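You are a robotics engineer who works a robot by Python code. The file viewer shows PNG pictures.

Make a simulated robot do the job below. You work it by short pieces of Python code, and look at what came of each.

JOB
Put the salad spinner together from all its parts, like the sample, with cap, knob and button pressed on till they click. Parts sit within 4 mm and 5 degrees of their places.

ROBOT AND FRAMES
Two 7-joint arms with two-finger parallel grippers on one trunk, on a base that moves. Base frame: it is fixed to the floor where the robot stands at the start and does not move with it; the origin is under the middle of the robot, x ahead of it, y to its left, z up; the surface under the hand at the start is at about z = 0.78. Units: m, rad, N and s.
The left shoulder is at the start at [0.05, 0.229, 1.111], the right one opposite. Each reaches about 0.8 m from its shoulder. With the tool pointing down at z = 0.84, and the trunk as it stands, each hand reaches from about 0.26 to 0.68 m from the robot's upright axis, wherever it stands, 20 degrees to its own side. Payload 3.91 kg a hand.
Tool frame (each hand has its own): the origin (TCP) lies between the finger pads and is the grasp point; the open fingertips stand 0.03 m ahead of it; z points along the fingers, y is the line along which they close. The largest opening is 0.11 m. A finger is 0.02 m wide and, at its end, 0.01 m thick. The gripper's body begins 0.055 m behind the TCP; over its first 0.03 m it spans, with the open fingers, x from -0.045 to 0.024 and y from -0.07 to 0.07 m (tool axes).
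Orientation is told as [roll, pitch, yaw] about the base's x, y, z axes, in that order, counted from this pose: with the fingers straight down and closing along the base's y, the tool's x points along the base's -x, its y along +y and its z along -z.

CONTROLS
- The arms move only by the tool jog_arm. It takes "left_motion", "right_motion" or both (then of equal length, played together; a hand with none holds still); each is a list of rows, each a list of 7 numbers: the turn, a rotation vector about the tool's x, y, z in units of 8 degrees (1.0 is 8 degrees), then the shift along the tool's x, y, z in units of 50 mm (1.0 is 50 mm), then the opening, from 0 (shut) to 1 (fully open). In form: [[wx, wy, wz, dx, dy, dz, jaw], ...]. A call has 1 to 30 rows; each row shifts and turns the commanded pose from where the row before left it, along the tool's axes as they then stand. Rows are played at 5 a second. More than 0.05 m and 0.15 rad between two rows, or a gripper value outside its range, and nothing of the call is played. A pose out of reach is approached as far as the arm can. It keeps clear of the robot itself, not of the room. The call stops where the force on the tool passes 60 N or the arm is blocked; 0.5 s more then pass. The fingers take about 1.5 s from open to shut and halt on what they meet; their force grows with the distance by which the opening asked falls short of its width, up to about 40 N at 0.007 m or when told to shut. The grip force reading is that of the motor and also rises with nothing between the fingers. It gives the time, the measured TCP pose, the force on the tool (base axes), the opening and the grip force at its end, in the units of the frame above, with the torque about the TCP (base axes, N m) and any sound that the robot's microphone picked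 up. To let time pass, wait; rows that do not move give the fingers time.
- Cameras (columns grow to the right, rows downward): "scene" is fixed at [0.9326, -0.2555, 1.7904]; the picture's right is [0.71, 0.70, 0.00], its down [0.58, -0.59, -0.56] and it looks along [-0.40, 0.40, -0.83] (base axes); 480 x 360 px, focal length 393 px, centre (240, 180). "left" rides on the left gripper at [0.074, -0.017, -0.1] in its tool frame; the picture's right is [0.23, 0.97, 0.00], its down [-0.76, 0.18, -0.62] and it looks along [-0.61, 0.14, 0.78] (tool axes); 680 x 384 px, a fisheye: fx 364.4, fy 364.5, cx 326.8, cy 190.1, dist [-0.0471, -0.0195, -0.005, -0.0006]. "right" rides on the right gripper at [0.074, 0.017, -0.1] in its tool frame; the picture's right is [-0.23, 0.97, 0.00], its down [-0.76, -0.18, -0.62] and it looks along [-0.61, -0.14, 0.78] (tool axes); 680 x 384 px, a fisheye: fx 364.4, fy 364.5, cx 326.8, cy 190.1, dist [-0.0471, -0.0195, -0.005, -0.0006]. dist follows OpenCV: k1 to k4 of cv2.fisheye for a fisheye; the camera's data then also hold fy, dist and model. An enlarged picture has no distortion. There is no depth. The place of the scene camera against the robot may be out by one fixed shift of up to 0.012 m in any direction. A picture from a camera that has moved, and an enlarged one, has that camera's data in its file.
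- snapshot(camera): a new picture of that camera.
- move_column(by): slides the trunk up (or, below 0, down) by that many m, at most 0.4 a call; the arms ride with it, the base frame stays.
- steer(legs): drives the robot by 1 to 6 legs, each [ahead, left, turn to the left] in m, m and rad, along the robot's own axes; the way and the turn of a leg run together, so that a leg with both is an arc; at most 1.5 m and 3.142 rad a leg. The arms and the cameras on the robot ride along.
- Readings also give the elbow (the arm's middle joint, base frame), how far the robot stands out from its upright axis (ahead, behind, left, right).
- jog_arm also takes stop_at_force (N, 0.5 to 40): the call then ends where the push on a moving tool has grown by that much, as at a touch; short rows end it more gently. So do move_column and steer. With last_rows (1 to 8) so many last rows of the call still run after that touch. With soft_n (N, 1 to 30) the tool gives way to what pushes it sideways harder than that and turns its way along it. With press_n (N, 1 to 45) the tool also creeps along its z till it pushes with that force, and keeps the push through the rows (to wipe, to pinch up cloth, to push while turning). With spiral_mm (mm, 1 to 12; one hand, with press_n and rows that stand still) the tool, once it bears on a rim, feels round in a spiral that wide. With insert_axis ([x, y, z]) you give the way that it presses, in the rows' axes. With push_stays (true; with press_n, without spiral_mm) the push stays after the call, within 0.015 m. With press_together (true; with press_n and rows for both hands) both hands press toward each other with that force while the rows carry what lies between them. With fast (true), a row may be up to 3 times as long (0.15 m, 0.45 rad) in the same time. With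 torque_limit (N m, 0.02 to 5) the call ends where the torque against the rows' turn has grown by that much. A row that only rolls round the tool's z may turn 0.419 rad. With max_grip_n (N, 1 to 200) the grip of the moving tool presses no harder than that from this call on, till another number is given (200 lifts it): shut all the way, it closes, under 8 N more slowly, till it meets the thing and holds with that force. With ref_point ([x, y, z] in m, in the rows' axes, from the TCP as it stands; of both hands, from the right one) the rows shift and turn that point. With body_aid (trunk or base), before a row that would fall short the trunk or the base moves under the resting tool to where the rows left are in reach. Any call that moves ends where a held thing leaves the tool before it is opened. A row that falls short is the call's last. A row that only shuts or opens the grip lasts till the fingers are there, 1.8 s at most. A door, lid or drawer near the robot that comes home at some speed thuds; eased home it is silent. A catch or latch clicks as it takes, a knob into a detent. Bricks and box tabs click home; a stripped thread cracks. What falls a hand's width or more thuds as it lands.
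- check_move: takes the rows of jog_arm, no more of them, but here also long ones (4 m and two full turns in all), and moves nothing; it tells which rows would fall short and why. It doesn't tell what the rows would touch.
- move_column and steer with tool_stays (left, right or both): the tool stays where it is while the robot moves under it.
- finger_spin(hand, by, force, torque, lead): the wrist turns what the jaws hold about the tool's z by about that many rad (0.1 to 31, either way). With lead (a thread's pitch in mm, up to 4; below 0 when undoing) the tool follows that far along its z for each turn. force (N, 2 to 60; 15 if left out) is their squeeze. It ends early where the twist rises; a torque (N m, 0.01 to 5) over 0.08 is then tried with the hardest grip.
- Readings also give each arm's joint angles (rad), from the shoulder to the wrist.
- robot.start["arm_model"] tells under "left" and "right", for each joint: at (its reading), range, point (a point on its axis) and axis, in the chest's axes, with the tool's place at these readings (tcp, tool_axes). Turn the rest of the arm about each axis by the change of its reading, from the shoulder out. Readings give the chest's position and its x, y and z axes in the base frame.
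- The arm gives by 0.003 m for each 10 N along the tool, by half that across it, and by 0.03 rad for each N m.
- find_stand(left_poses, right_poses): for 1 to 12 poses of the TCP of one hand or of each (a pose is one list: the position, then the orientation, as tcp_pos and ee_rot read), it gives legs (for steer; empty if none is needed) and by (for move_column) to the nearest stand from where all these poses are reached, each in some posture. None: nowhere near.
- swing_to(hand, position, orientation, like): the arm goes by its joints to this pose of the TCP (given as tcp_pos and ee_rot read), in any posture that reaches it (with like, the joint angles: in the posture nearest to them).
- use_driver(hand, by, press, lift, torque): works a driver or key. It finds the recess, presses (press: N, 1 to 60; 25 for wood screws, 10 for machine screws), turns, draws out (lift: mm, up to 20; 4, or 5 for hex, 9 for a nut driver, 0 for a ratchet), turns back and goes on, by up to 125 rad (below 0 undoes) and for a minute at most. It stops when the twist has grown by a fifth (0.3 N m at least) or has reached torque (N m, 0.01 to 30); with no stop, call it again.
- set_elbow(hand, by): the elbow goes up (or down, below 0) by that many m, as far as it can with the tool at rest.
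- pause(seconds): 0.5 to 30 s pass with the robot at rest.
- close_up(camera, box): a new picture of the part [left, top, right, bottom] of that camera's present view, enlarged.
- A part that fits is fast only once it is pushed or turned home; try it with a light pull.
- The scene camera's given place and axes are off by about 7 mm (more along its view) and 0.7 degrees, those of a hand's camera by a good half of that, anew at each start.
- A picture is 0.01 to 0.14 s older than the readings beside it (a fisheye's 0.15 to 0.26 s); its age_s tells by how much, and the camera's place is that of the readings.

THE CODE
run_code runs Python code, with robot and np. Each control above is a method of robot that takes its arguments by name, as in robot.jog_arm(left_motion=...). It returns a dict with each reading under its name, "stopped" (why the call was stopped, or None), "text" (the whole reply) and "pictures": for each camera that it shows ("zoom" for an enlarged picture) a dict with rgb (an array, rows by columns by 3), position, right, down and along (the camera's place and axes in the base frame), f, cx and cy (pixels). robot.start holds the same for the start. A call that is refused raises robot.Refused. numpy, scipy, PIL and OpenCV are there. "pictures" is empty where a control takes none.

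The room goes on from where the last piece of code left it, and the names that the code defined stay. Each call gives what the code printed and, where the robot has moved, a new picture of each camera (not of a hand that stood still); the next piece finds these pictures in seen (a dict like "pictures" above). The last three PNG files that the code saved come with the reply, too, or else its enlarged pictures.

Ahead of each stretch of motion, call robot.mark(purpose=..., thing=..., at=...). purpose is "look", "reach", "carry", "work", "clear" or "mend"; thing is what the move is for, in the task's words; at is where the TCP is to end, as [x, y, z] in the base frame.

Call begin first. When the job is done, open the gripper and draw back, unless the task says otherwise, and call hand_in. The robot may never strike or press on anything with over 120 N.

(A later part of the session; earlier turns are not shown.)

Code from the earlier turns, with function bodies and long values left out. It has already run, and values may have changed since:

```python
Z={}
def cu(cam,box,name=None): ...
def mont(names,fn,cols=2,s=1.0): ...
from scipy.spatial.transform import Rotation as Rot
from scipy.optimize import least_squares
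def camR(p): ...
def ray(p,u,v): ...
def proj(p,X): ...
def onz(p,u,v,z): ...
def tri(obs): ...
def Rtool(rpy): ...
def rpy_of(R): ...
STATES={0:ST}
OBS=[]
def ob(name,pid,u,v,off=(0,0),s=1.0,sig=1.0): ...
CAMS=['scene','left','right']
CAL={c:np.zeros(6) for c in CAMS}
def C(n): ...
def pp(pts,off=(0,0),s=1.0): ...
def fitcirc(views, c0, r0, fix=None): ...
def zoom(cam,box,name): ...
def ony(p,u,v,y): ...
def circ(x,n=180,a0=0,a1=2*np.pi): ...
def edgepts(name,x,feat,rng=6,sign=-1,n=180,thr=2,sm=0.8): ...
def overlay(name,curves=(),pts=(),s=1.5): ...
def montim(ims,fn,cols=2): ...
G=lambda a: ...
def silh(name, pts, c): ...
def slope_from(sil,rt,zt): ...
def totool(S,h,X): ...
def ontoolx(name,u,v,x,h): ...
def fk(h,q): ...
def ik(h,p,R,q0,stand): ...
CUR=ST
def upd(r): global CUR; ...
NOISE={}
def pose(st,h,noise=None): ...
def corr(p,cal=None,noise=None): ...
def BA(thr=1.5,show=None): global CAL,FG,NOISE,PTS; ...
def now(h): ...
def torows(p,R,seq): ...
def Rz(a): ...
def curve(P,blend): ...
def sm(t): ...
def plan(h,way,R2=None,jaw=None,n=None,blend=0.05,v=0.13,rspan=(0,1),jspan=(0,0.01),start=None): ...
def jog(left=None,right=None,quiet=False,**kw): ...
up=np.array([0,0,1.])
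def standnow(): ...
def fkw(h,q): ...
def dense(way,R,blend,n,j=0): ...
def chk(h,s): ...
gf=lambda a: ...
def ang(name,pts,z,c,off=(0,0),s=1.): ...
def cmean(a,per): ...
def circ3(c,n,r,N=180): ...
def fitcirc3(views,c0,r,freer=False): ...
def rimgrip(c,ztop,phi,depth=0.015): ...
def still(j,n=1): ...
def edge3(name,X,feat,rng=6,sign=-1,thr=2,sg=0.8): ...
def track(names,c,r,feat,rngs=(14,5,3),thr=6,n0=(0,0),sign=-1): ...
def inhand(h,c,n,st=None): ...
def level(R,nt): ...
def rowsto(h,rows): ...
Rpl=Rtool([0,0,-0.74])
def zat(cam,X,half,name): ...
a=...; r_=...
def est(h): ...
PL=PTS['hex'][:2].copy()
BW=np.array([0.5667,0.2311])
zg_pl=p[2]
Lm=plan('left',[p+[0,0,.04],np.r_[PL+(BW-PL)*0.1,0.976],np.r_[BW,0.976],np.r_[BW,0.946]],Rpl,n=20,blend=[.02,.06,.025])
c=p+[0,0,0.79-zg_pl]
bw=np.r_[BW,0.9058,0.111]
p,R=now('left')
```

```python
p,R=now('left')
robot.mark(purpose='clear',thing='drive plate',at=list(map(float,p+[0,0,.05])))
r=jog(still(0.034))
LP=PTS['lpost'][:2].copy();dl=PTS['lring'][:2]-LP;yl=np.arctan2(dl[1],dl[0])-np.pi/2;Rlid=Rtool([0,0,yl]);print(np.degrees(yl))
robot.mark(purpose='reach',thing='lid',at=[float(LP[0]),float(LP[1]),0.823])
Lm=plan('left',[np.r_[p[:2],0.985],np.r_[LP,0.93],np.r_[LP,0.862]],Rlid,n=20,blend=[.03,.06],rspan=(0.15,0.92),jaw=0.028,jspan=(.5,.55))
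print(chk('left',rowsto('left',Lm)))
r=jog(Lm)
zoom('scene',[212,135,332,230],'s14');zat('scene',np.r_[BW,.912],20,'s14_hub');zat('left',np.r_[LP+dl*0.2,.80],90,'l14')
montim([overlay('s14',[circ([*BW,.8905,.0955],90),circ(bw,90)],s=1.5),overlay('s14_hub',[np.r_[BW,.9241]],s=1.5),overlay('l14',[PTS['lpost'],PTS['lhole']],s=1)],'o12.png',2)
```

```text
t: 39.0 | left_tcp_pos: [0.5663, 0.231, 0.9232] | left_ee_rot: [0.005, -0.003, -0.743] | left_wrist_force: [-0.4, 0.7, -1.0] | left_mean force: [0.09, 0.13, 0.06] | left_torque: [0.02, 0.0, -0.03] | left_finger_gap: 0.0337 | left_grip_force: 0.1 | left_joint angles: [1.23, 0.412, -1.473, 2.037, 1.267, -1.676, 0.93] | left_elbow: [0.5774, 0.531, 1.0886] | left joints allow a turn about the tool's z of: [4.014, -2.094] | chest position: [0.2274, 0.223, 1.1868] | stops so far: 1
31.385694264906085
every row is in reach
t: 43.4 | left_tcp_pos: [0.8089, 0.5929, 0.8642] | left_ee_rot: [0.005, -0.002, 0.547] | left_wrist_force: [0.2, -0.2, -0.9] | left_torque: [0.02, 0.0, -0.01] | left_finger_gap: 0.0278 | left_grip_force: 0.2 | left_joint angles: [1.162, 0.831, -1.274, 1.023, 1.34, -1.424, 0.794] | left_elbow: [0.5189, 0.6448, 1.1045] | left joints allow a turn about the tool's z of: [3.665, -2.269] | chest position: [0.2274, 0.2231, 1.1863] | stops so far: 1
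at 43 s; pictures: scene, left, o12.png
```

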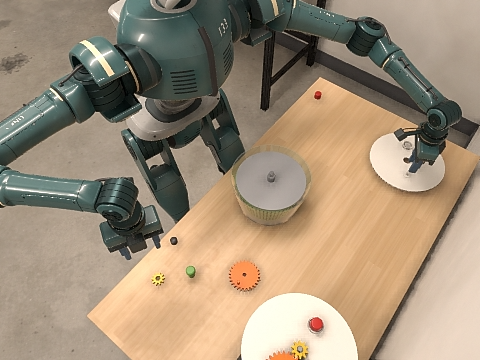

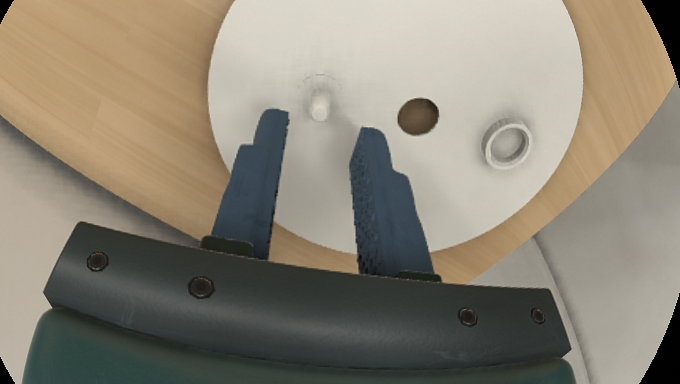

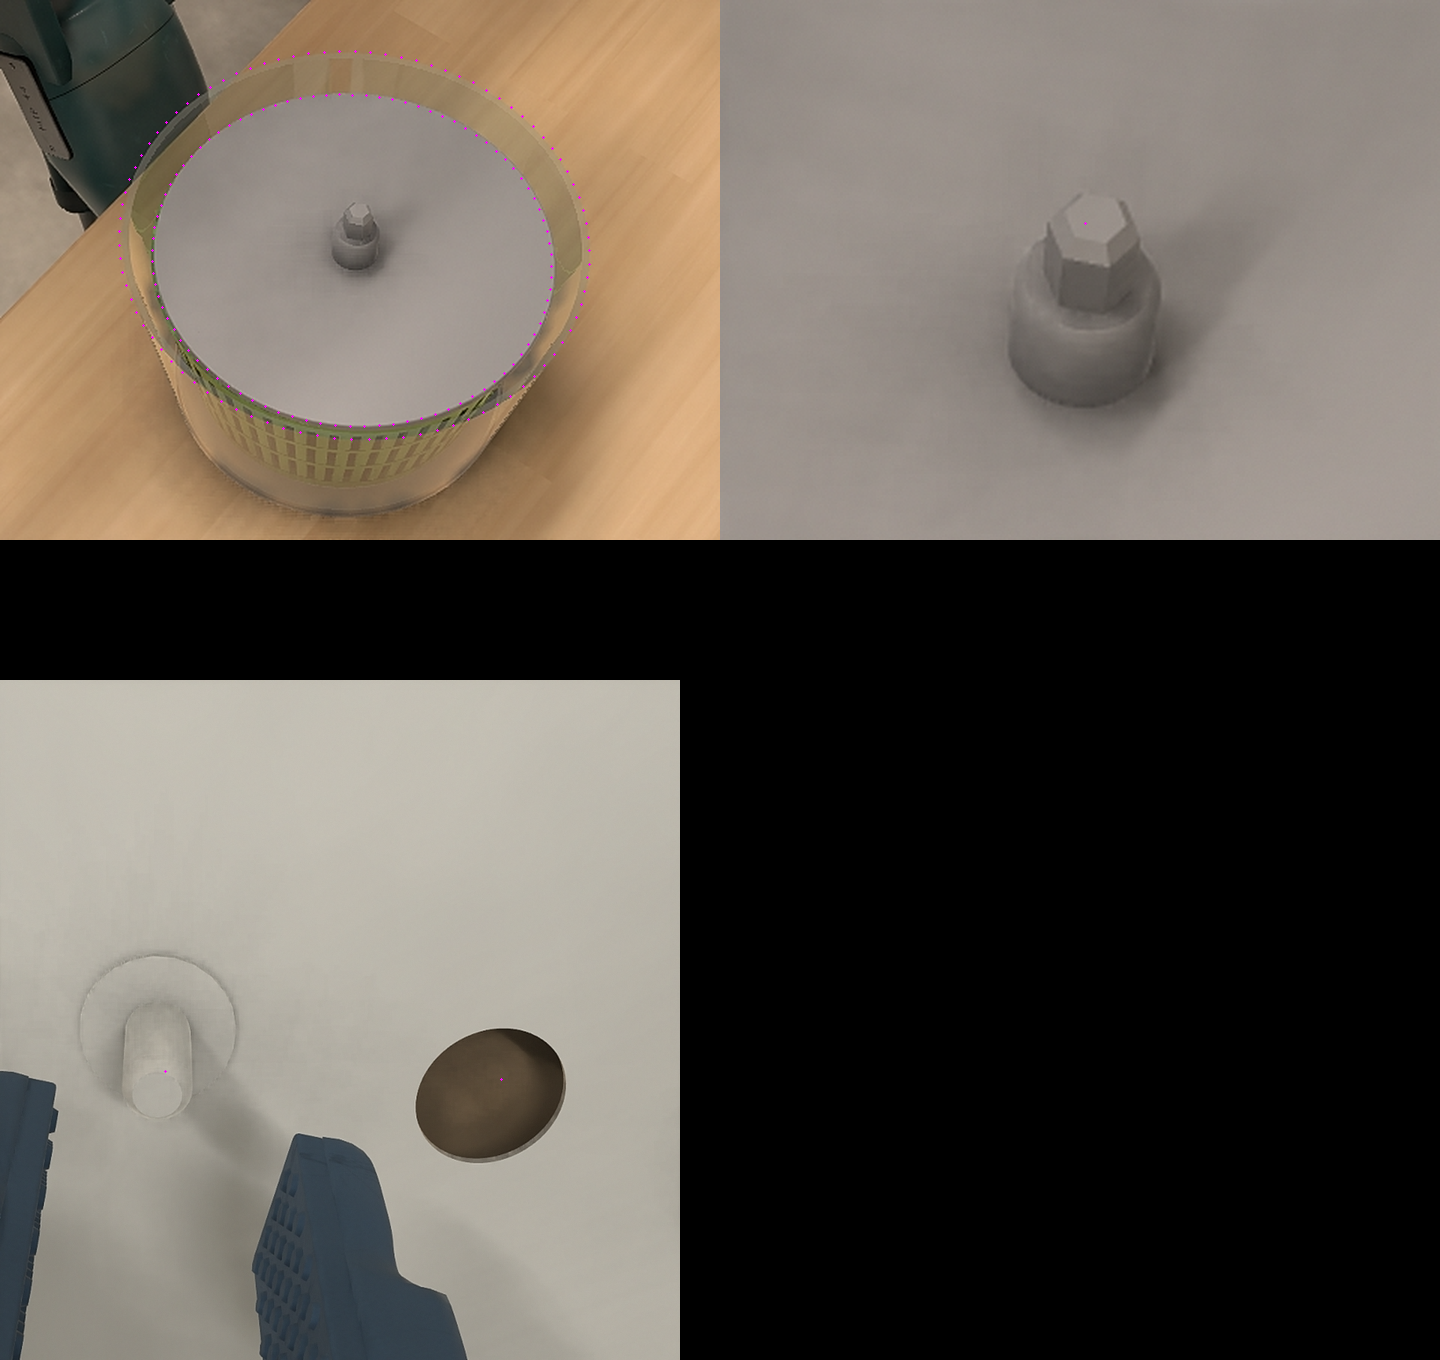

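```python
zat('left',PTS['lring'],40,'l14_ring');zat('scene',np.r_[LP,.83],25,'s14_f')
montim([overlay('l14_ring',[PTS['lring']],s=1),overlay('s14_f',[PTS['lpost'],PTS['lhole']],s=1.5)],'o13.png',2)
```

```text
at 43 s; pictures: o13.png
```

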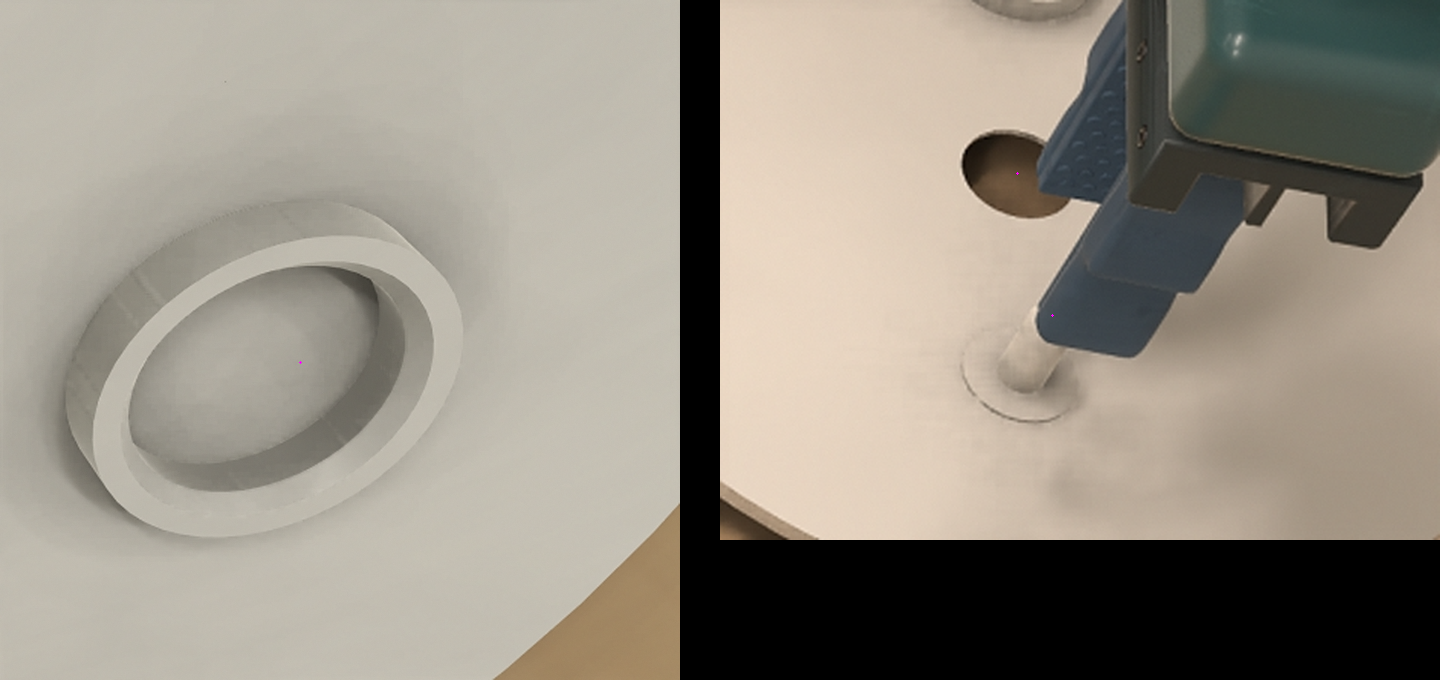

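```python
ob('l14','lpost',156.5,1094.5,(0,680));ob('l14','lhole',491,1096,(0,680));ob('l14_ring','lring',278,388,sig=4)
ob('s14_f',('F','left',1,1),1037,190,(720,0),1.5,1.5)
ob('s_lid2','lpost',386,383,s=1.5);ob('s_lid2','lhole',361,275,s=1.5,sig=.6)
from scipy.sparse import lil_matrix
def BA(thr=2,show=None,sp=0.0008,sr=0.0025):
    global CAL,PTS,FG,NOISE
    ids=sorted({o[1] for o in OBS if isinstance(o[1],str)})
    X0=[PTS[i] if i in PTS else tri([(corr(Z[o[0]]),o[2],o[3]) for o in OBS if o[1]==i])[0] for i in ids]
    ns=sorted({(Z[o[0]]['st'],Z[o[0]]['cam']) for o in OBS if Z[o[0]]['cam']!='scene'}|{(Z[o[0]]['st'],o[1][1]) for o in OBS if not isinstance(o[1],str)})
    k0=22+3*len(ids)
    x0=np.r_[np.concatenate([CAL[c] for c in CAMS]),FG,np.ravel(X0),np.concatenate([NOISE.get(n,np.zeros(6)) for n in ns])]
    def un(x): return {c:x[6*i:6*i+6] for i,c in enumerate(CAMS)},{i:x[22+3*k:25+3*k] for k,i in enumerate(ids)},{n:x[k0+6*k:k0+6*k+6] for k,n in enumerate(ns)}
    def res(x,sh=False):
        cal,P,N=un(x);w,dg,tz,zt=x[18:22];r=[];cache={}
        for n,pid,u,v,sig in OBS:
            if n not in cache: cache[n]=corr(Z[n],cal,N)
            p=cache[n]
            if isinstance(pid,str): X=P[pid]; sg=sig
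            else:
                h=pid[1];t,R=pose(p['st'],h,N)
                X=t+R@np.array([pid[2]*w,pid[3]*(STATES[p['st']][h+'_finger_gap']/2+dg),tz])
                sg=np.hypot(sig,0.0002*p['f']/np.linalg.norm(X-p['position']))
            e=proj(p,X)[0]-[u,v]
            if sh and np.abs(e/sg).max()>thr: print(n,pid,e.round(1))
            r+=list(e/sg)
        r+=list(cal['scene'][:3]/[.008,.008,.012])+list(cal['scene'][3:]/0.009)
        for c in ['left','right']: r+=list(cal[c][:3]/[.003,.003,.007])+list(cal[c][3:]/0.006)
        r+=[(w-0.01)/0.002,dg/0.001,(tz-0.03)/0.002,(zt-0.78)/0.005]
        for i in ids:
            if i[0]=='T': r.append((P[i][2]-zt)/0.0002)
            if i in('c1','c2'): r.append((P[i][2]-zt+0.001)/0.001)
        for n in ns: r+=list(N[n][:3]/sp)+list(N[n][3:]/sr)
        return np.array(r)
    s=least_squares(res,x0,x_scale=0.001,loss='soft_l1',f_scale=2,max_nfev=8)
    CAL,PTS,NOISE=un(s.x);FG=s.x[18:22];res(s.x,True)
    print(round(s.cost,1),CAL,FG)
    for i in (show or ids): print(i,PTS[i])
    print({n:(NOISE[n]*1000).round(1) for n in ns[-9:]})
import time;t0=time.time()
BA(show=['lpost','lhole','lring','piv','hex']);print(time.time()-t0)
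print(inhand('left',PTS['lpost'],up),inhand('left',PTS['lhole'],up),est('left')[0],rpy_of(est('left')[1]))
for s_ in [0,1,2,3,8,11,max(STATES)]:
    S=STATES[s_];a,b,_=fk('left',S['left_joint angles']);A=np.array(S['chest axes']).T
    print(s_,((A@a+S['chest position']-S['left_tcp_pos'])*1000).round(1),(Rot.from_matrix(A@b@Rtool(S['left_ee_rot']).T).as_rotvec()*1000).round(1))
```

```text
s14_f ('F', 'left', 1, 1) [-3.4 -4.2]
41.3 {'scene': array([ 0.0017,  0.0016,  0.0122, -0.0074, -0.0012, -0.0008]), 'left': array([-0.0015, -0.001 , -0.0006, -0.0085,  0.0099,  0.0066]), 'right': array([-0.    ,  0.0009,  0.0104, -0.0012, -0.0018,  0.0003])} [0.0097 0.0009 0.0288 0.7801]
lpost [0.8099 0.5916 0.8144]
lhole [0.7813 0.6387 0.7919]
lring [0.7495 0.6901 0.7985]
piv [0.5674 0.2317 0.8064]
hex [0.849  0.3619 0.8243]
{(0, 'left'): array([-0.3, -0.3, -0.3, -2. ,  2.1, -1.4]), (0, 'right'): array([-0.2,  0. ,  0.4, -0.3,  0. , -1.2]), (1, 'left'): array([-0.2,  0.2, -0.9,  1.3, -1. ,  3.6]), (1, 'right'): array([ 0.7, -0.1, -0.2,  0.4, -0.5,  0.7]), (2, 'left'): array([ 1. ,  0.6,  1.3, -1.7, -2.5,  0.2]), (3, 'left'): array([-0.3,  0.1, -0.3,  0.9,  0.2, -2.4]), (8, 'left'): array([ 0.8,  0. ,  1.1,  0.5, -2.5, -0.3]), (11, 'left'): array([-0.2, -0.1, -0.1, -0.1,  0.1,  0. ]), (17, 'left'): array([-1.8, -0.5, -0.9,  1.3,  1.7, -0.4])}
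2.545879364013672
(array([-0.0019, -0.0026,  0.0488]), array([-0.0012,  0.007 , -1.    ])) (array([-0.0019,  0.0524,  0.0717]), array([-0.0012,  0.007 , -1.    ])) [0.8071 0.5924 0.8633] [ 0.007  -0.0012  0.5466]
0 [ 0.5  0.7 -1.3] [-0.4  1.2 -1.2]
1 [ 0.3 -0.1  0.6] [ 0.3  1.9 -1.6]
2 [ 0.1 -2.  -0.3] [0.2 0.8 0.9]
3 [-0.9 -0.5  0.3] [-2.9  0.8  1.3]
8 [ 0.8 -1.1  0.3] [-1.  -1.5 -1.1]
11 [-0.4 -0.7 -0.1] [-1.2 -0.5 -0.1]
17 [ 1.2  0.6 -0.8] [-0.6  1.9 -1.3]
at 43 s; pictures: none, as the robot has not moved
```

```python
LP=PTS['lpost'][:2].copy()
robot.mark(purpose='reach',thing='lid',at=[float(LP[0]),float(LP[1]),0.8235])
r=jog(plan('left',[np.r_[LP,0.85],np.r_[LP,0.8235]],Rlid,n=6,blend=.01,start=est('left')))
def tp(h,v): p,R=est(h);return p+R@np.array(v)
zat('left',tp('left',[0,0.02,.025]),110,'l15')
montim([overlay('l15',[tp('left',[0,0,.009]),tp('left',[0,0.055,.0316])],s=1)],'o14.png',1)
```

```text
t: 44.9 | left_tcp_pos: [0.8146, 0.5915, 0.8242] | left_ee_rot: [-0.004, -0.003, 0.548] | left_wrist_force: [0.4, 0.4, -0.8] | left_torque: [0.0, 0.03, 0.03] | left_finger_gap: 0.0278 | left_grip_force: 0.0 | left_joint angles: [1.107, 0.771, -1.271, 0.922, 1.328, -1.344, 0.752] | left_elbow: [0.5225, 0.6318, 1.0811] | left joints allow a turn about the tool's z of: [3.665, -2.269] | chest position: [0.2274, 0.2231, 1.1863] | stops so far: 1
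at 45 s; pictures: scene, left, o14.png
```

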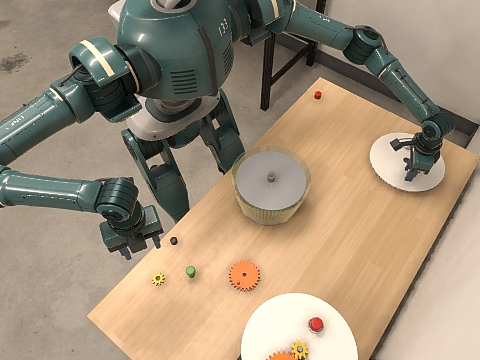

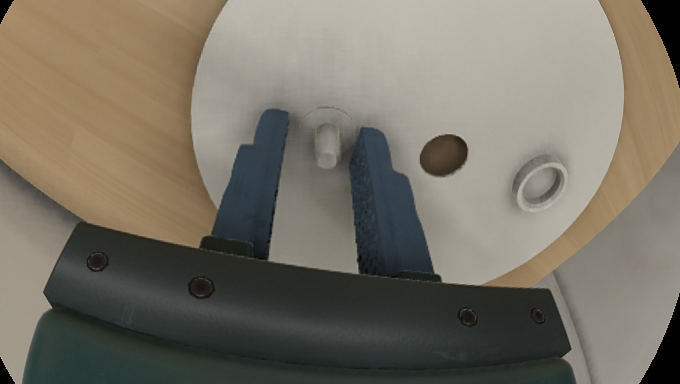

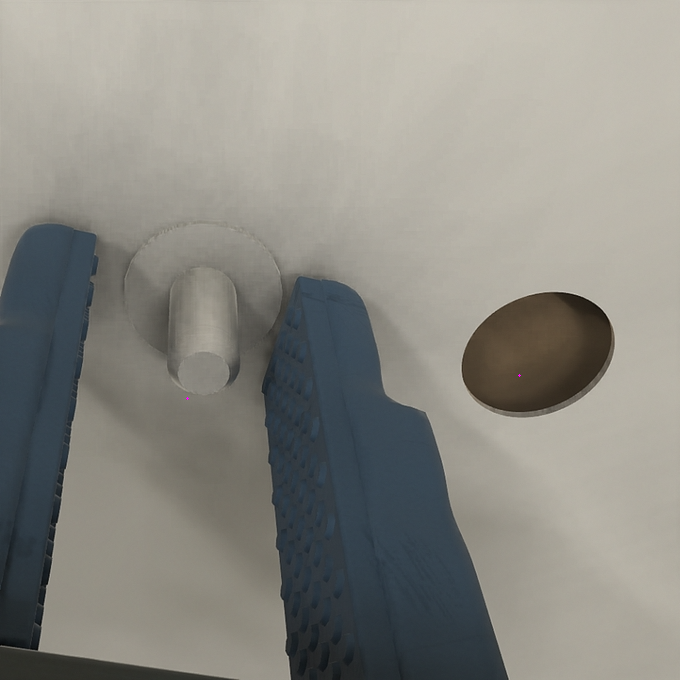

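```python
ob('l15','lpost',204,373);ob('l15','lhole',538,355.5)
BA(show=['lpost','lhole']);print(inhand('left',PTS['lpost'],up),inhand('left',PTS['lhole'],up))
ct,nt=inhand('left',PTS['lhole'],up)
r=jog(still(0))
assert 0.005<CUR['left_finger_gap']<0.012
BW=np.array([0.5672,0.2315])
Rl2=Rtool([0,0,np.radians(6.8)]);off=-Rl2@ct
robot.mark(purpose='carry',thing='lid',at=list(map(float,np.r_[BW,0.909]+off)))
p,R=now('left')
Lm=plan('left',[p+[0,0,.05],np.array([.75,.56,.962])+off,np.r_[BW,.962]+off,np.r_[BW,.942]+off],Rl2,n=24,blend=[.03,.06,.02],rspan=(.2,.9))
print(chk('left',rowsto('left',Lm)))
r=jog(Lm)
zoom('scene',[212,120,340,225],'s16');zoom('left',[170,0,650,300],'l16');zat('left',tp('left',[0,0.035,.025]),90,'l16_h')
p,R=now('left');c=p+R@ct;print(c)
montim([overlay('s16',[circ([*c,.114],90),circ(bw,90)],s=1.5),overlay('l16',[circ([*c,.114],90)],s=1.),overlay('l16_h',[circ([*c,.012],40)],s=1.)],'o15.png',2)
```

```text
s14_f ('F', 'left', 1, 1) [-3.5 -3.9]
41.7 {'scene': array([ 0.0013,  0.0005,  0.0114, -0.0083, -0.0009, -0.0008]), 'left': array([-0.0014, -0.0007, -0.001 , -0.0093,  0.0095,  0.0065]), 'right': array([-0.    ,  0.0012,  0.0099, -0.0019, -0.0019,  0.0004])} [0.0097 0.0009 0.0282 0.7806]
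lpost [0.8102 0.5914 0.815 ]
lhole [0.7816 0.6386 0.7925]
{(0, 'right'): array([-0.2, -0. ,  0.4, -0.4,  0.2, -1.3]), (1, 'left'): array([-0.1,  0.2, -0.9,  1.2, -0.9,  3.4]), (1, 'right'): array([ 0.7, -0.2, -0.1,  0.3, -0.6,  0.6]), (2, 'left'): array([ 1. ,  0.4,  1.1, -1.8, -3.1, -0. ]), (3, 'left'): array([-0.3,  0.1, -0.3,  1. ,  0.2, -2.4]), (8, 'left'): array([ 0.8, -0.1,  1.1,  0.4, -3.1, -0.6]), (11, 'left'): array([-0. , -0.2,  0.1, -0.1,  0. , -0. ]), (17, 'left'): array([-1.5, -0.6, -0.9,  1.5,  2.2, -0.4]), (18, 'left'): array([-0.3,  0.7,  0.2,  0.1,  0.1, -0.1])}
(array([0.0039, 0.0015, 0.0094]), array([-0.003 , -0.0039, -1.    ])) (array([0.0039, 0.0567, 0.0317]), array([-0.003 , -0.0039, -1.    ]))
t: 45.7 | left_tcp_pos: [0.8145, 0.5918, 0.8241] | left_ee_rot: [-0.005, 0.008, 0.545] | left_wrist_force: [0.9, -0.9, 0.0] | left_mean force: [0.02, 0.07, 0.08] | left_torque: [0.0, 0.01, 0.0] | left_finger_gap: 0.0094 | left_grip_force: 40.2 | left_joint angles: [1.107, 0.768, -1.267, 0.909, 1.335, -1.349, 0.742] | left_elbow: [0.5227, 0.6292, 1.0879] | left joints allow a turn about the tool's z of: [3.665, -2.269] | chest position: [0.2274, 0.223, 1.1863] | stops so far: 1
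every row is in reach
t: 51.0 | left_tcp_pos: [0.578, 0.1724, 0.9704] | left_ee_rot: [0.005, -0.007, 0.123] | left_wrist_force: [0.0, -0.7, -1.2] | left_torque: [-0.12, -0.07, 0.01] | left_finger_gap: 0.0094 | left_grip_force: 40.0 | left_joint angles: [1.353, 0.213, -1.436, 1.871, 1.388, -1.723, 1.833] | left_elbow: [0.5977, 0.469, 1.1232] | left joints allow a turn about the tool's z of: [4.712, -1.222] | chest position: [0.2272, 0.2225, 1.185] | stops so far: 1
[0.5674 0.2284 0.939 ]
at 51 s; pictures: scene, left, o15.png
```

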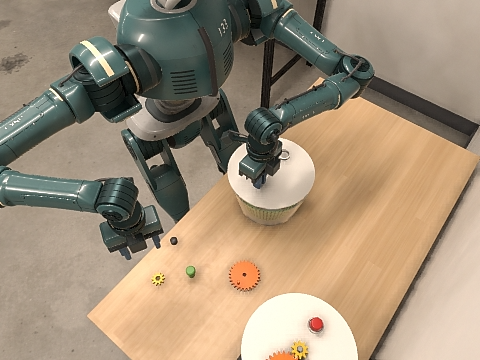

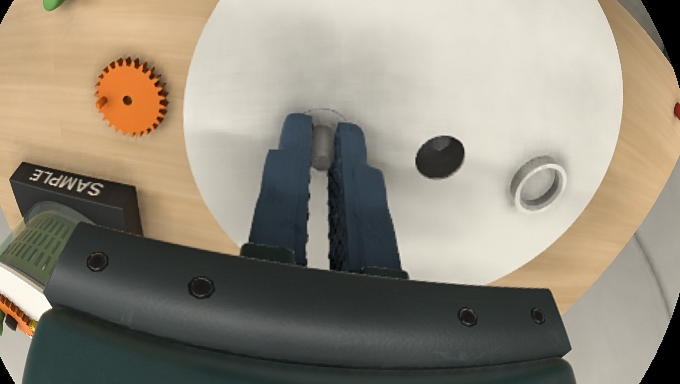

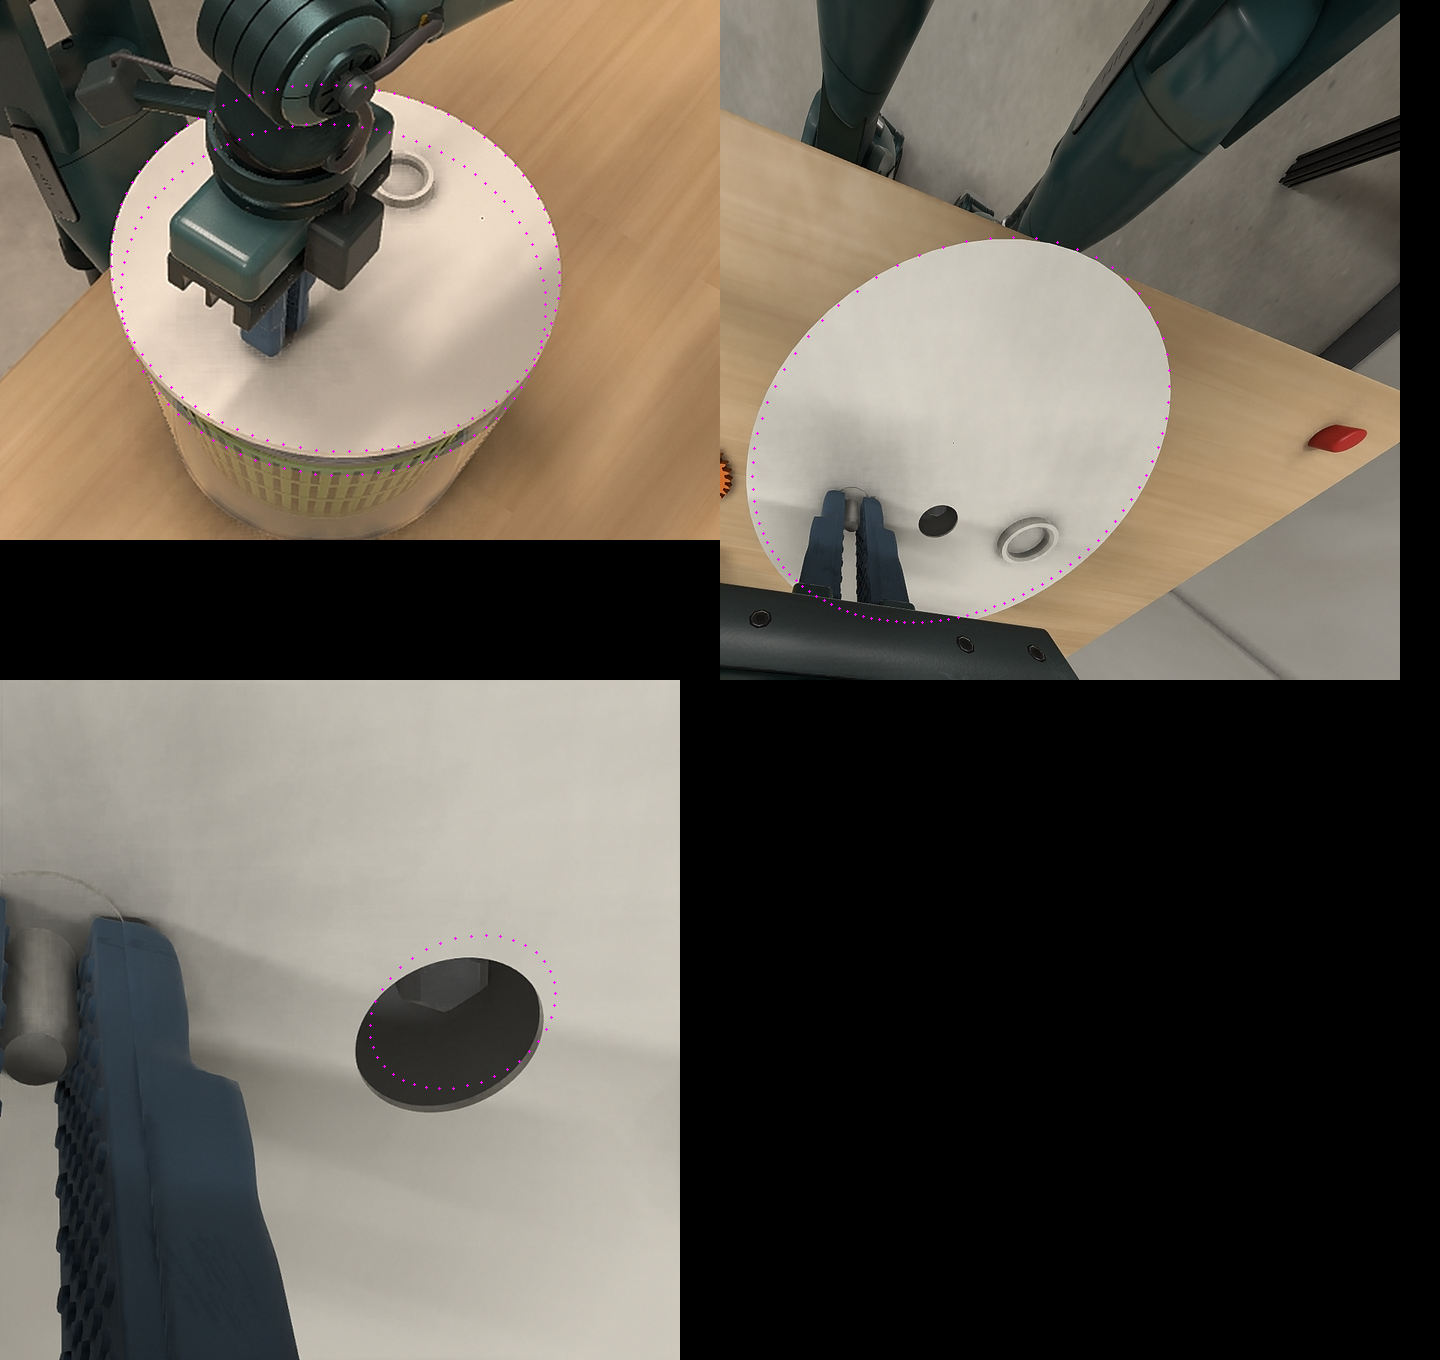

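```python
bf=lambda a:a[...,2]
x=np.r_[PTS['lhole'],0.114]
V=[(n,edge3(n,circ(x),bf,rng=4,thr=4)) for n in ['s_lid','l1_lid','r1_lid']]
print('lid on table',fitcirc(V,x[:3],x[3]),fitcirc3(V,x[:3],x[3],True))
RL=fitcirc(V,x[:3],x[3])[0][3]
xl,V=track(['s16','l16'],c+[.003,-.001,0],RL,bf,rngs=(8,4,3),thr=5)
for n in ['s16','l16']: print(n,fitcirc3([v for v in V if v[0]==n],xl[:3],RL))
hz=0.8243+0.1003
SH=onz(C('s14_hub'),*pp((1094.5,218),(720,0),1.5),hz);print('shaft by scene',SH)
a,r_,c_=ang('s14_hub',[(1085,193),(1116,201),(1128,225),(1104,242),(1073,236),(1064,211)],hz,None,(720,0),1.5);print('shaft',cmean(a,60),r_.mean(),c_)
def hexpts(c,r,a0): a=np.radians(a0+60*np.arange(6));return np.c_[c[0]+r*np.cos(a),c[1]+r*np.sin(a),np.full(6,c[2])]
print(proj(C('l16_h'),hexpts(SH,.0047,-28)))
Vh=[('l16_h',edge3('l16_h',circ([*xl[:3],.012]),bf,rng=14,sign=1,thr=8))];print('hole',fitcirc(Vh,xl[:3],.012,{2:xl[2]}))
montim([overlay('s16',[circ3(xl[:3],[*xl[3:5],1],RL,90)],s=1.5),overlay('l16_h',[circ([*xl[:3],.012],40),hexpts(SH,.0047,-28)],s=1.)],'o16.png',2)
```

```text
lid on table (array([0.7817, 0.6378, 0.7936, 0.1142]), np.float64(0.84)) (array([ 0.7816,  0.6379,  0.7936, -0.0027, -0.006 ,  0.1141]), 0.38)
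[ 0.57    0.2253  0.9423 -0.0006 -0.0214  0.1142] 0.33 [160, 141]
s16 (array([ 0.5692,  0.2262,  0.9401,  0.0044, -0.0176,  0.1142]), 0.16)
l16 (array([ 0.5693,  0.2263,  0.9428, -0.0115, -0.0107,  0.1142]), 0.05)
shaft by scene [0.5671 0.233  0.9246]
shaft 29.421537434404318 0.004659662153853827 [0.5672 0.233 ]
[[434.181  306.5278]
 [462.9919 314.9997]
 [492.2004 296.0777]
 [492.9464 267.8342]
 [463.4757 258.8414]
 [433.9244 278.624 ]]
hole (array([0.5695, 0.2266, 0.9423, 0.0121]), np.float64(0.11))
at 51 s; pictures: o16.png
```

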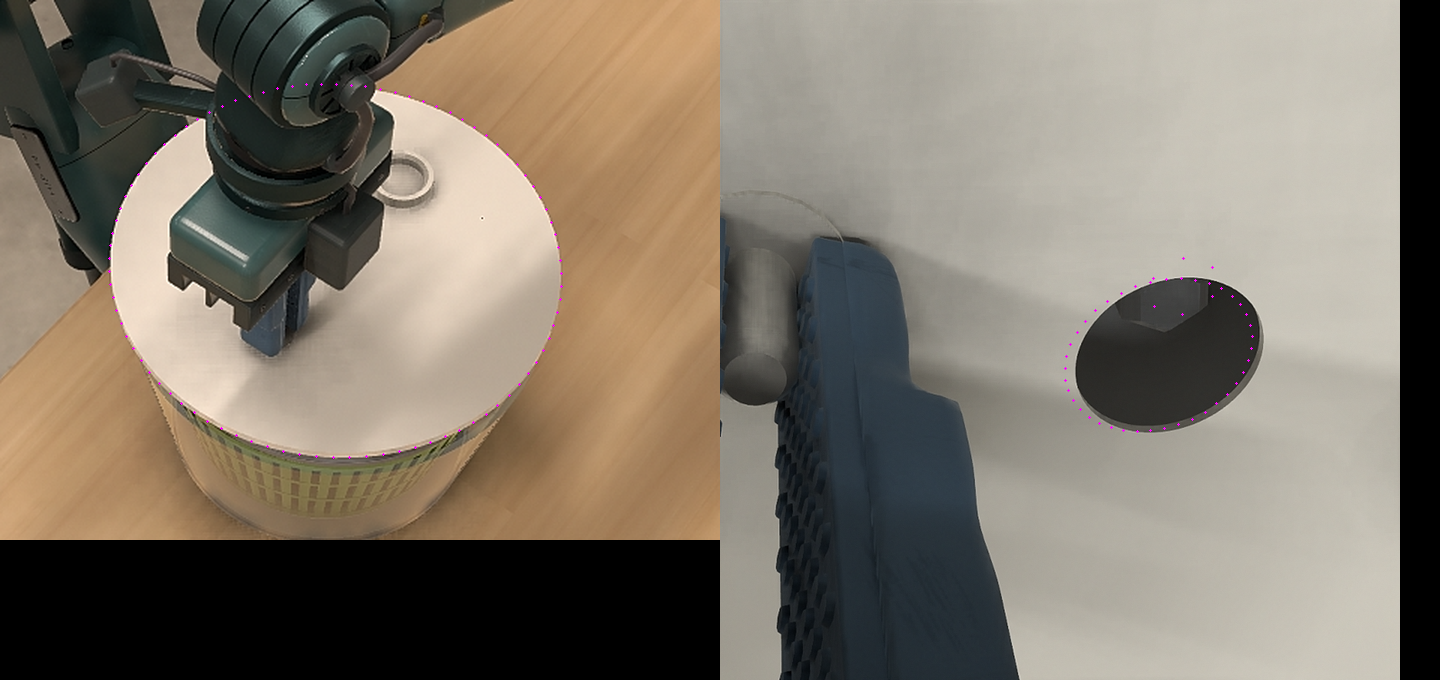

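```python
zoom('scene',[215,125,335,225],'s16b');zat('left',xl[:3],35,'l16_hb');zoom('left',[90,55,175,140],'l16_g');zat('scene',xl[:3]+[-.007,.06,0],25,'s16_r')
im=overlay('l16_hb',s=1).astype(float);im=(255*np.clip(im/110,0,1)**0.8).astype(np.uint8)
montim([overlay('s16b',[circ([*BW,0.7835,0.085],90),circ(bw+[0,0,.001,0],90)],s=1.5),im,overlay('l16_g',[PTS['gear'],PTS['pin']],s=1),overlay('s16_r',s=1.5)],'o17.png',2)
```

```text
at 51 s; pictures: o17.png
```

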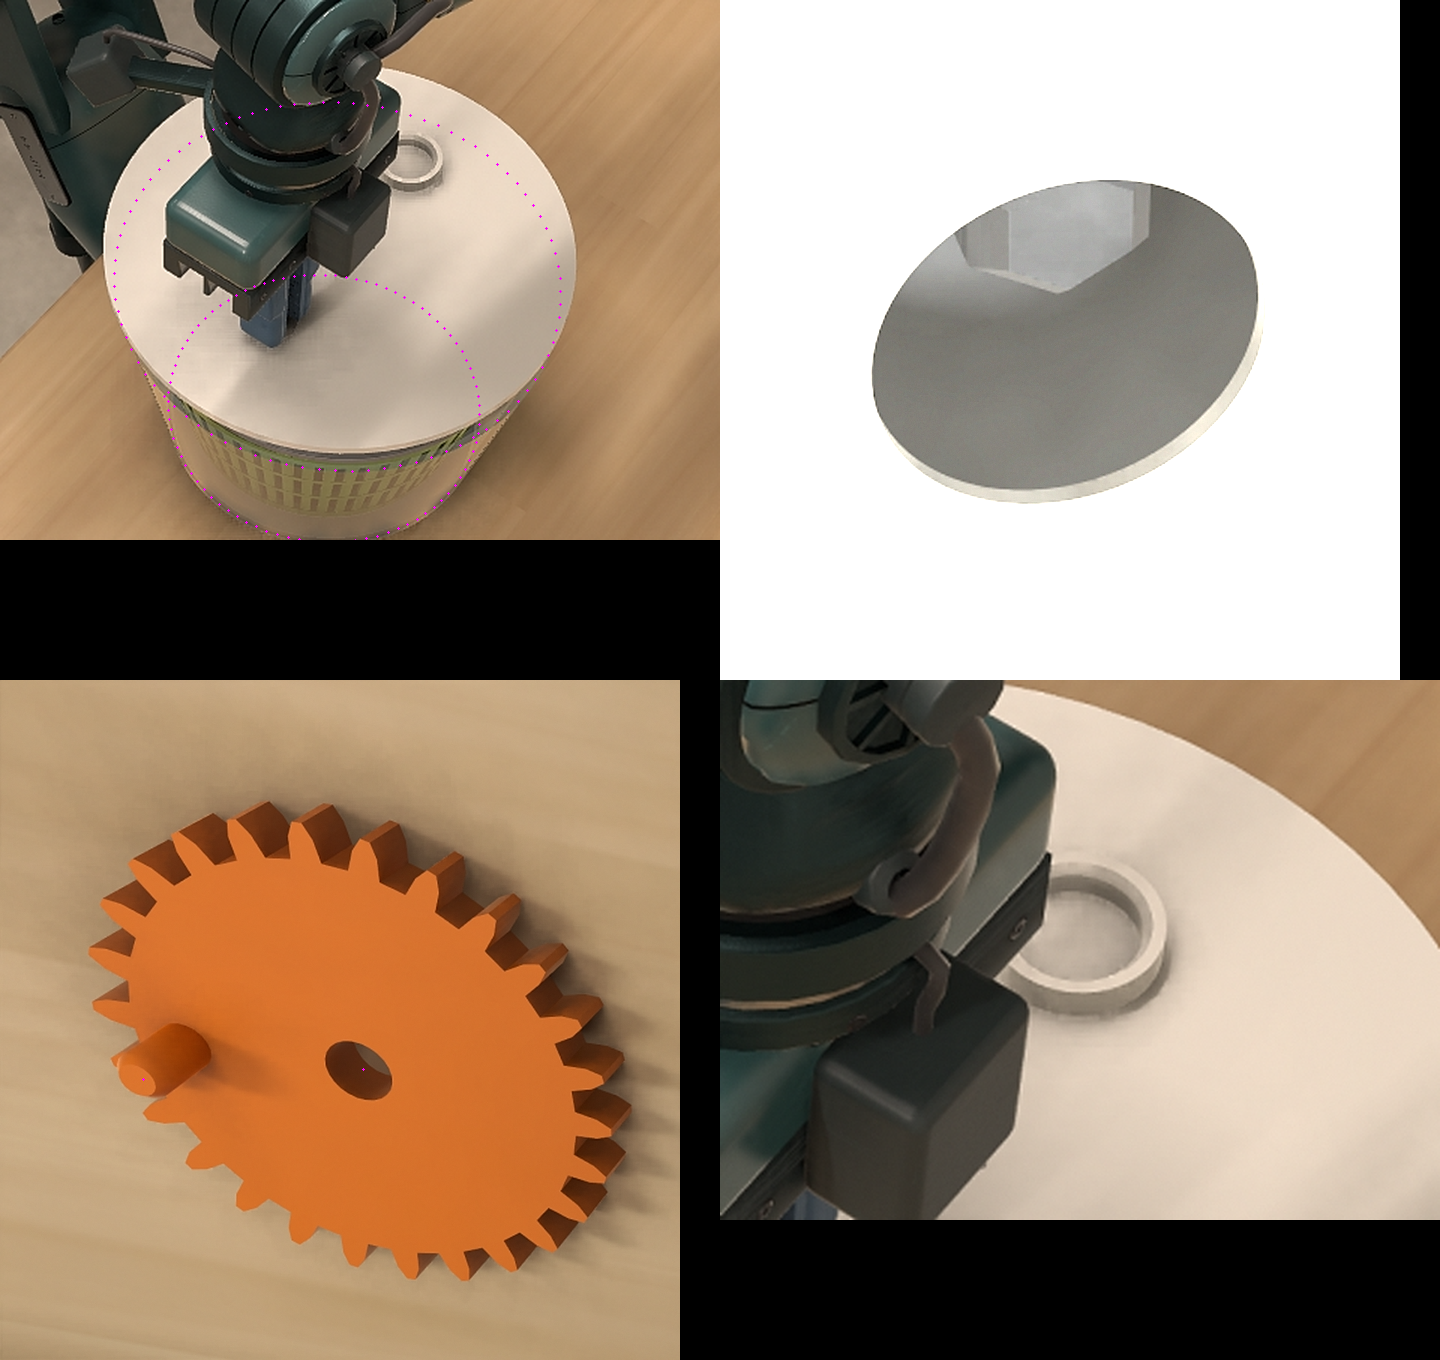

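```python
zat('left',xl[:3]+[-.007,.06,.007],40,'l16_r')
ob('l16_g','gear',358.5,1070.5,(0,680));ob('l16_g','pin',137.5,1079.5,(0,680))
ob('s14_hub','shaft',1094.5,218,(720,0),1.5);ob('l16_hb','shaft',1071,226.5,(720,0),sig=2)
BA(show=['shaft','piv','hex','gear','lhole'])
for n,rg in [('s16b',5),('l16',6)]:
    x_,V=track([n],xl[:3],RL,bf,rngs=(rg,3,2),thr=5,n0=xl[3:5])
Vh=[('l16_hb',pp([(872,372),(1105,180),(1263,312),(1030,503),(960,228),(1200,440)],(720,0)))]
print('hole',fitcirc(Vh,xl[:3],.012,{3:.012}),fitcirc(Vh,xl[:3],.012,{2:x_[2]}))
xl2,V=track(['s16b','l16'],xl[:3],RL,bf,rngs=(5,3,2),thr=5,n0=xl[3:5])
montim([overlay('l16_r',s=1),overlay('s16b',pts=V[0][1],s=2)],'o18.png',2)
```

```text
s14_f ('F', 'left', 1, 1) [-3.5 -4. ]
42.3 {'scene': array([ 0.0013,  0.0005,  0.0112, -0.0084, -0.0009, -0.0009]), 'left': array([-0.0014, -0.0007, -0.001 , -0.009 ,  0.0098,  0.0065]), 'right': array([-0.    ,  0.0011,  0.0099, -0.0021, -0.0018,  0.0003])} [0.0097 0.0009 0.0282 0.7805]
shaft [0.5682 0.2314 0.9271]
piv [0.5677 0.2315 0.8068]
hex [0.8494 0.3618 0.8249]
gear [0.68   0.0161 0.7909]
lhole [0.7817 0.6386 0.7923]
{(1, 'left'): array([-0.1,  0.1, -0.9,  1.2, -1.1,  3.4]), (1, 'right'): array([ 0.7, -0.3, -0.1,  0.2, -0.6,  0.7]), (2, 'left'): array([ 1. ,  0.4,  1.1, -2. , -3.1,  0. ]), (3, 'left'): array([-0.2,  0.1, -0.3,  0.9,  0.2, -2.4]), (8, 'left'): array([ 0.8, -0.1,  1.1,  0.4, -3.1, -0.7]), (11, 'left'): array([ 0. , -0.2,  0.1, -0.1, -0. , -0. ]), (17, 'left'): array([-1.4, -0.7, -1. ,  1.5,  2.1, -0.4]), (18, 'left'): array([-0.3,  0.7,  0.2,  0.1,  0. , -0.1]), (20, 'left'): array([-0.1,  0.4, -0. ,  0.5,  0.6,  0.2])}
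[ 0.5694  0.226   0.9403  0.003  -0.0172  0.1142] 0.18 [154]
[ 0.5691  0.2268  0.9429 -0.0107 -0.0104  0.1142] 0.01 [137]
hole (array([0.5689, 0.2265, 0.9432, 0.012 ]), np.float64(0.12)) (array([0.569 , 0.2266, 0.9429, 0.012 ]), np.float64(0.12))
[ 0.57    0.2254  0.9422 -0.0005 -0.0257  0.1142] 0.19 [136, 91]
at 51 s; pictures: o18.png
```

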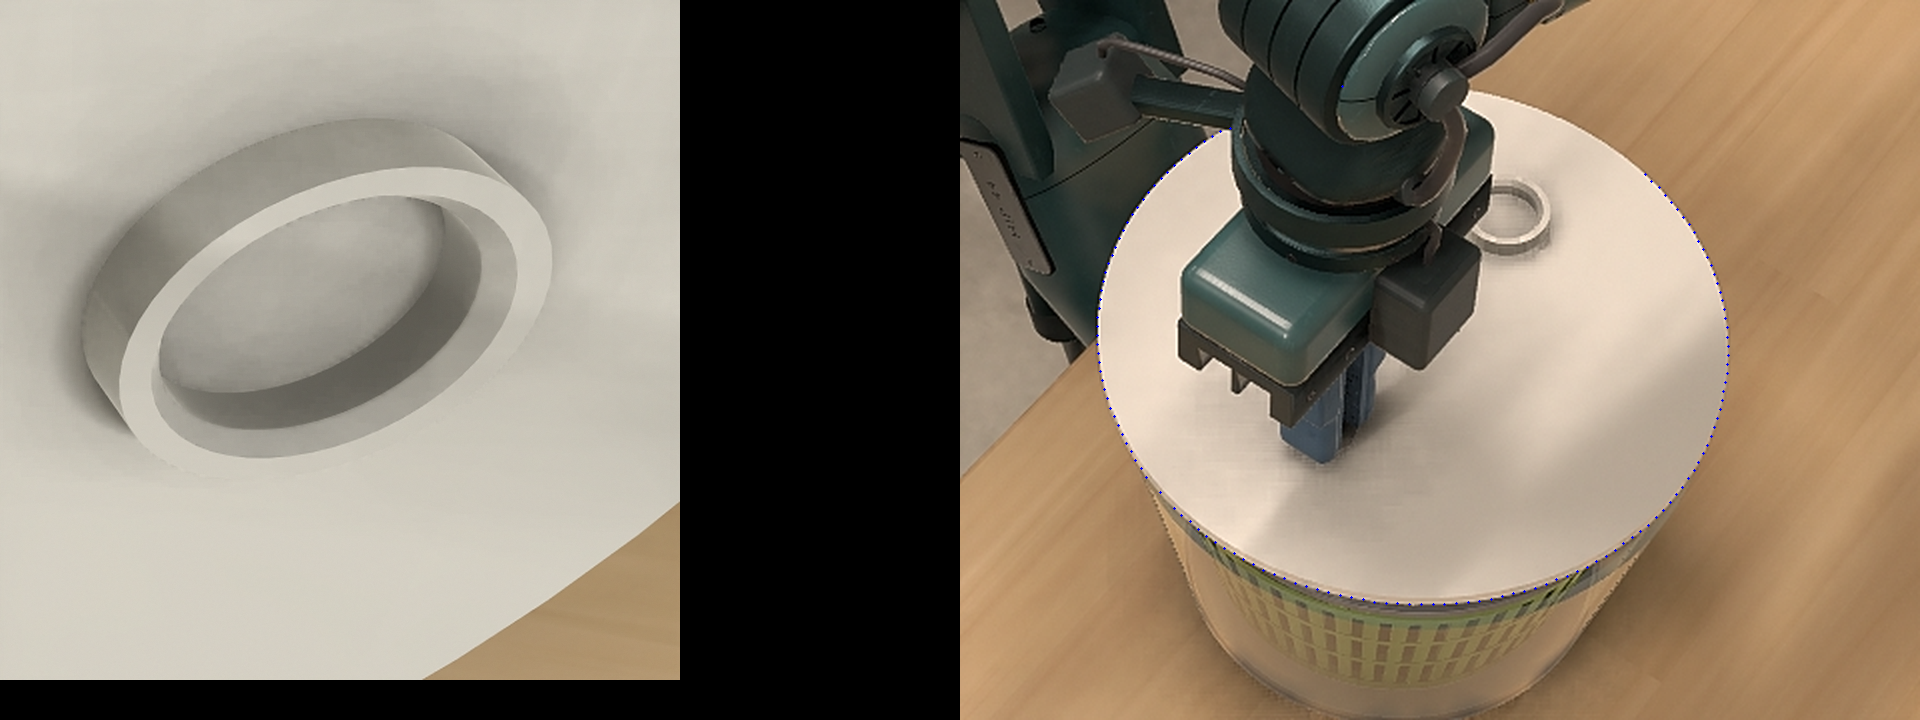

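```python
ct,nt=inhand('left',x_[:3],[x_[3],x_[4],1]);print(ct,nt)
AX=np.array([0.568,0.2314])
p,R=est('left');Rl2=level(R,nt);off=-Rl2@ct
r=jog(plan('left',[np.r_[AX,.936]+off,np.r_[AX,.9225]+off],Rl2,n=6,blend=.005,start=est('left')),stop_at_force=4)
zat('left',tp('left',ct),35,'l17_h')
montim([overlay('l17_h',[hexpts(PTS['shaft'],.0047,30),circ([*tp('left',ct),.012],40)],s=1)],'o19.png',1);print(tp('left',ct),est('left')[1]@nt)
```

```text
[0.0022 0.0545 0.0278] [ 0.0055 -0.0034 -1.    ]
t: 52.4 | left_tcp_pos: [0.5768, 0.1773, 0.9515] | left_ee_rot: [-0.006, 0.0, 0.122] | left_wrist_force: [-0.2, 0.8, -1.4] | left_torque: [-0.12, 0.02, 0.01] | left_finger_gap: 0.0094 | left_grip_force: 39.8 | left_joint angles: [1.314, 0.239, -1.461, 1.883, 1.349, -1.686, 1.819] | left_elbow: [0.5957, 0.4757, 1.1104] | left joints allow a turn about the tool's z of: [4.712, -1.222] | chest position: [0.2272, 0.2225, 1.185] | stops so far: 1
[0.568  0.2309 0.9234] [-0.0057  0.0019  1.    ]
at 52 s; pictures: scene, left, o19.png
```

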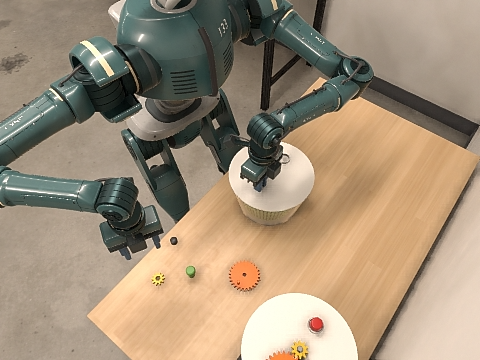

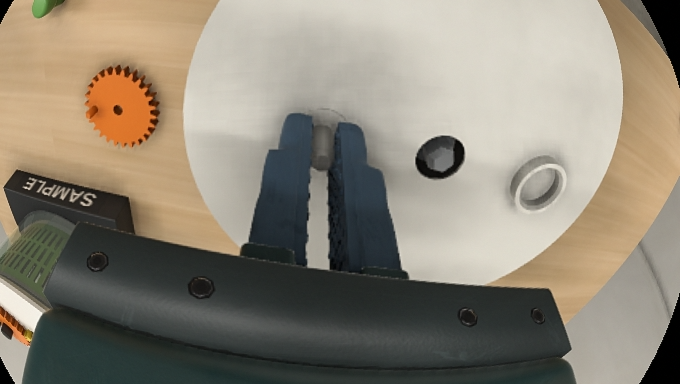

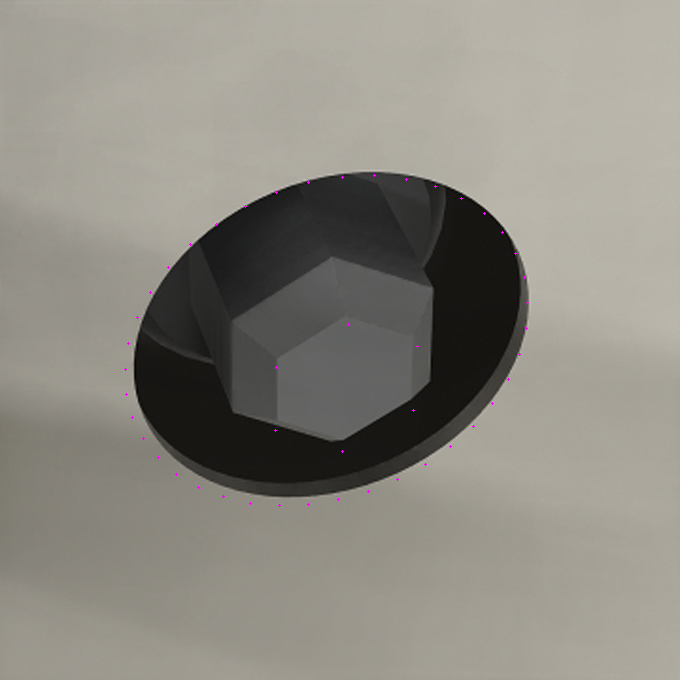

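```python
p,R=now('left')
r=jog(plan('left',[p+[0,0.0002,-0.0165]],n=8),stop_at_force=5)
zat('left',tp('left',ct),35,'l18_h');zoom('scene',[212,130,335,230],'s18')
montim([overlay('l18_h',[hexpts(PTS['shaft'],.0047,30),circ([*tp('left',ct),.012],40)],s=1),overlay('s18',[circ([*AX,.9105,RL],90)],s=1.5)],'o20.png',2);print(tp('left',ct),est('left')[1]@nt)
```

```text
t: 54.4 | left_tcp_pos: [0.5777, 0.1764, 0.9404] | left_ee_rot: [-0.002, 0.004, 0.122] | left_wrist_force: [-1.0, -0.2, -2.0] | left_torque: [-0.07, -0.03, -0.01] | left_finger_gap: 0.0094 | left_grip_force: 39.9 | left_joint angles: [1.299, 0.239, -1.475, 1.873, 1.332, -1.674, 1.812] | left_elbow: [0.5937, 0.4772, 1.1032] | left joints allow a turn about the tool's z of: [4.712, -1.222] | chest position: [0.2271, 0.2225, 1.1849] | stops so far: 1 | stopped in row 7 (left hand): the force on the tool changed by as much as was asked; the commanded pose now lies on the row's line, as far along as the tool got
[0.5688 0.2301 0.9125] [-0.0013 -0.0016  1.    ]
at 54 s; pictures: scene, left, o20.png
```

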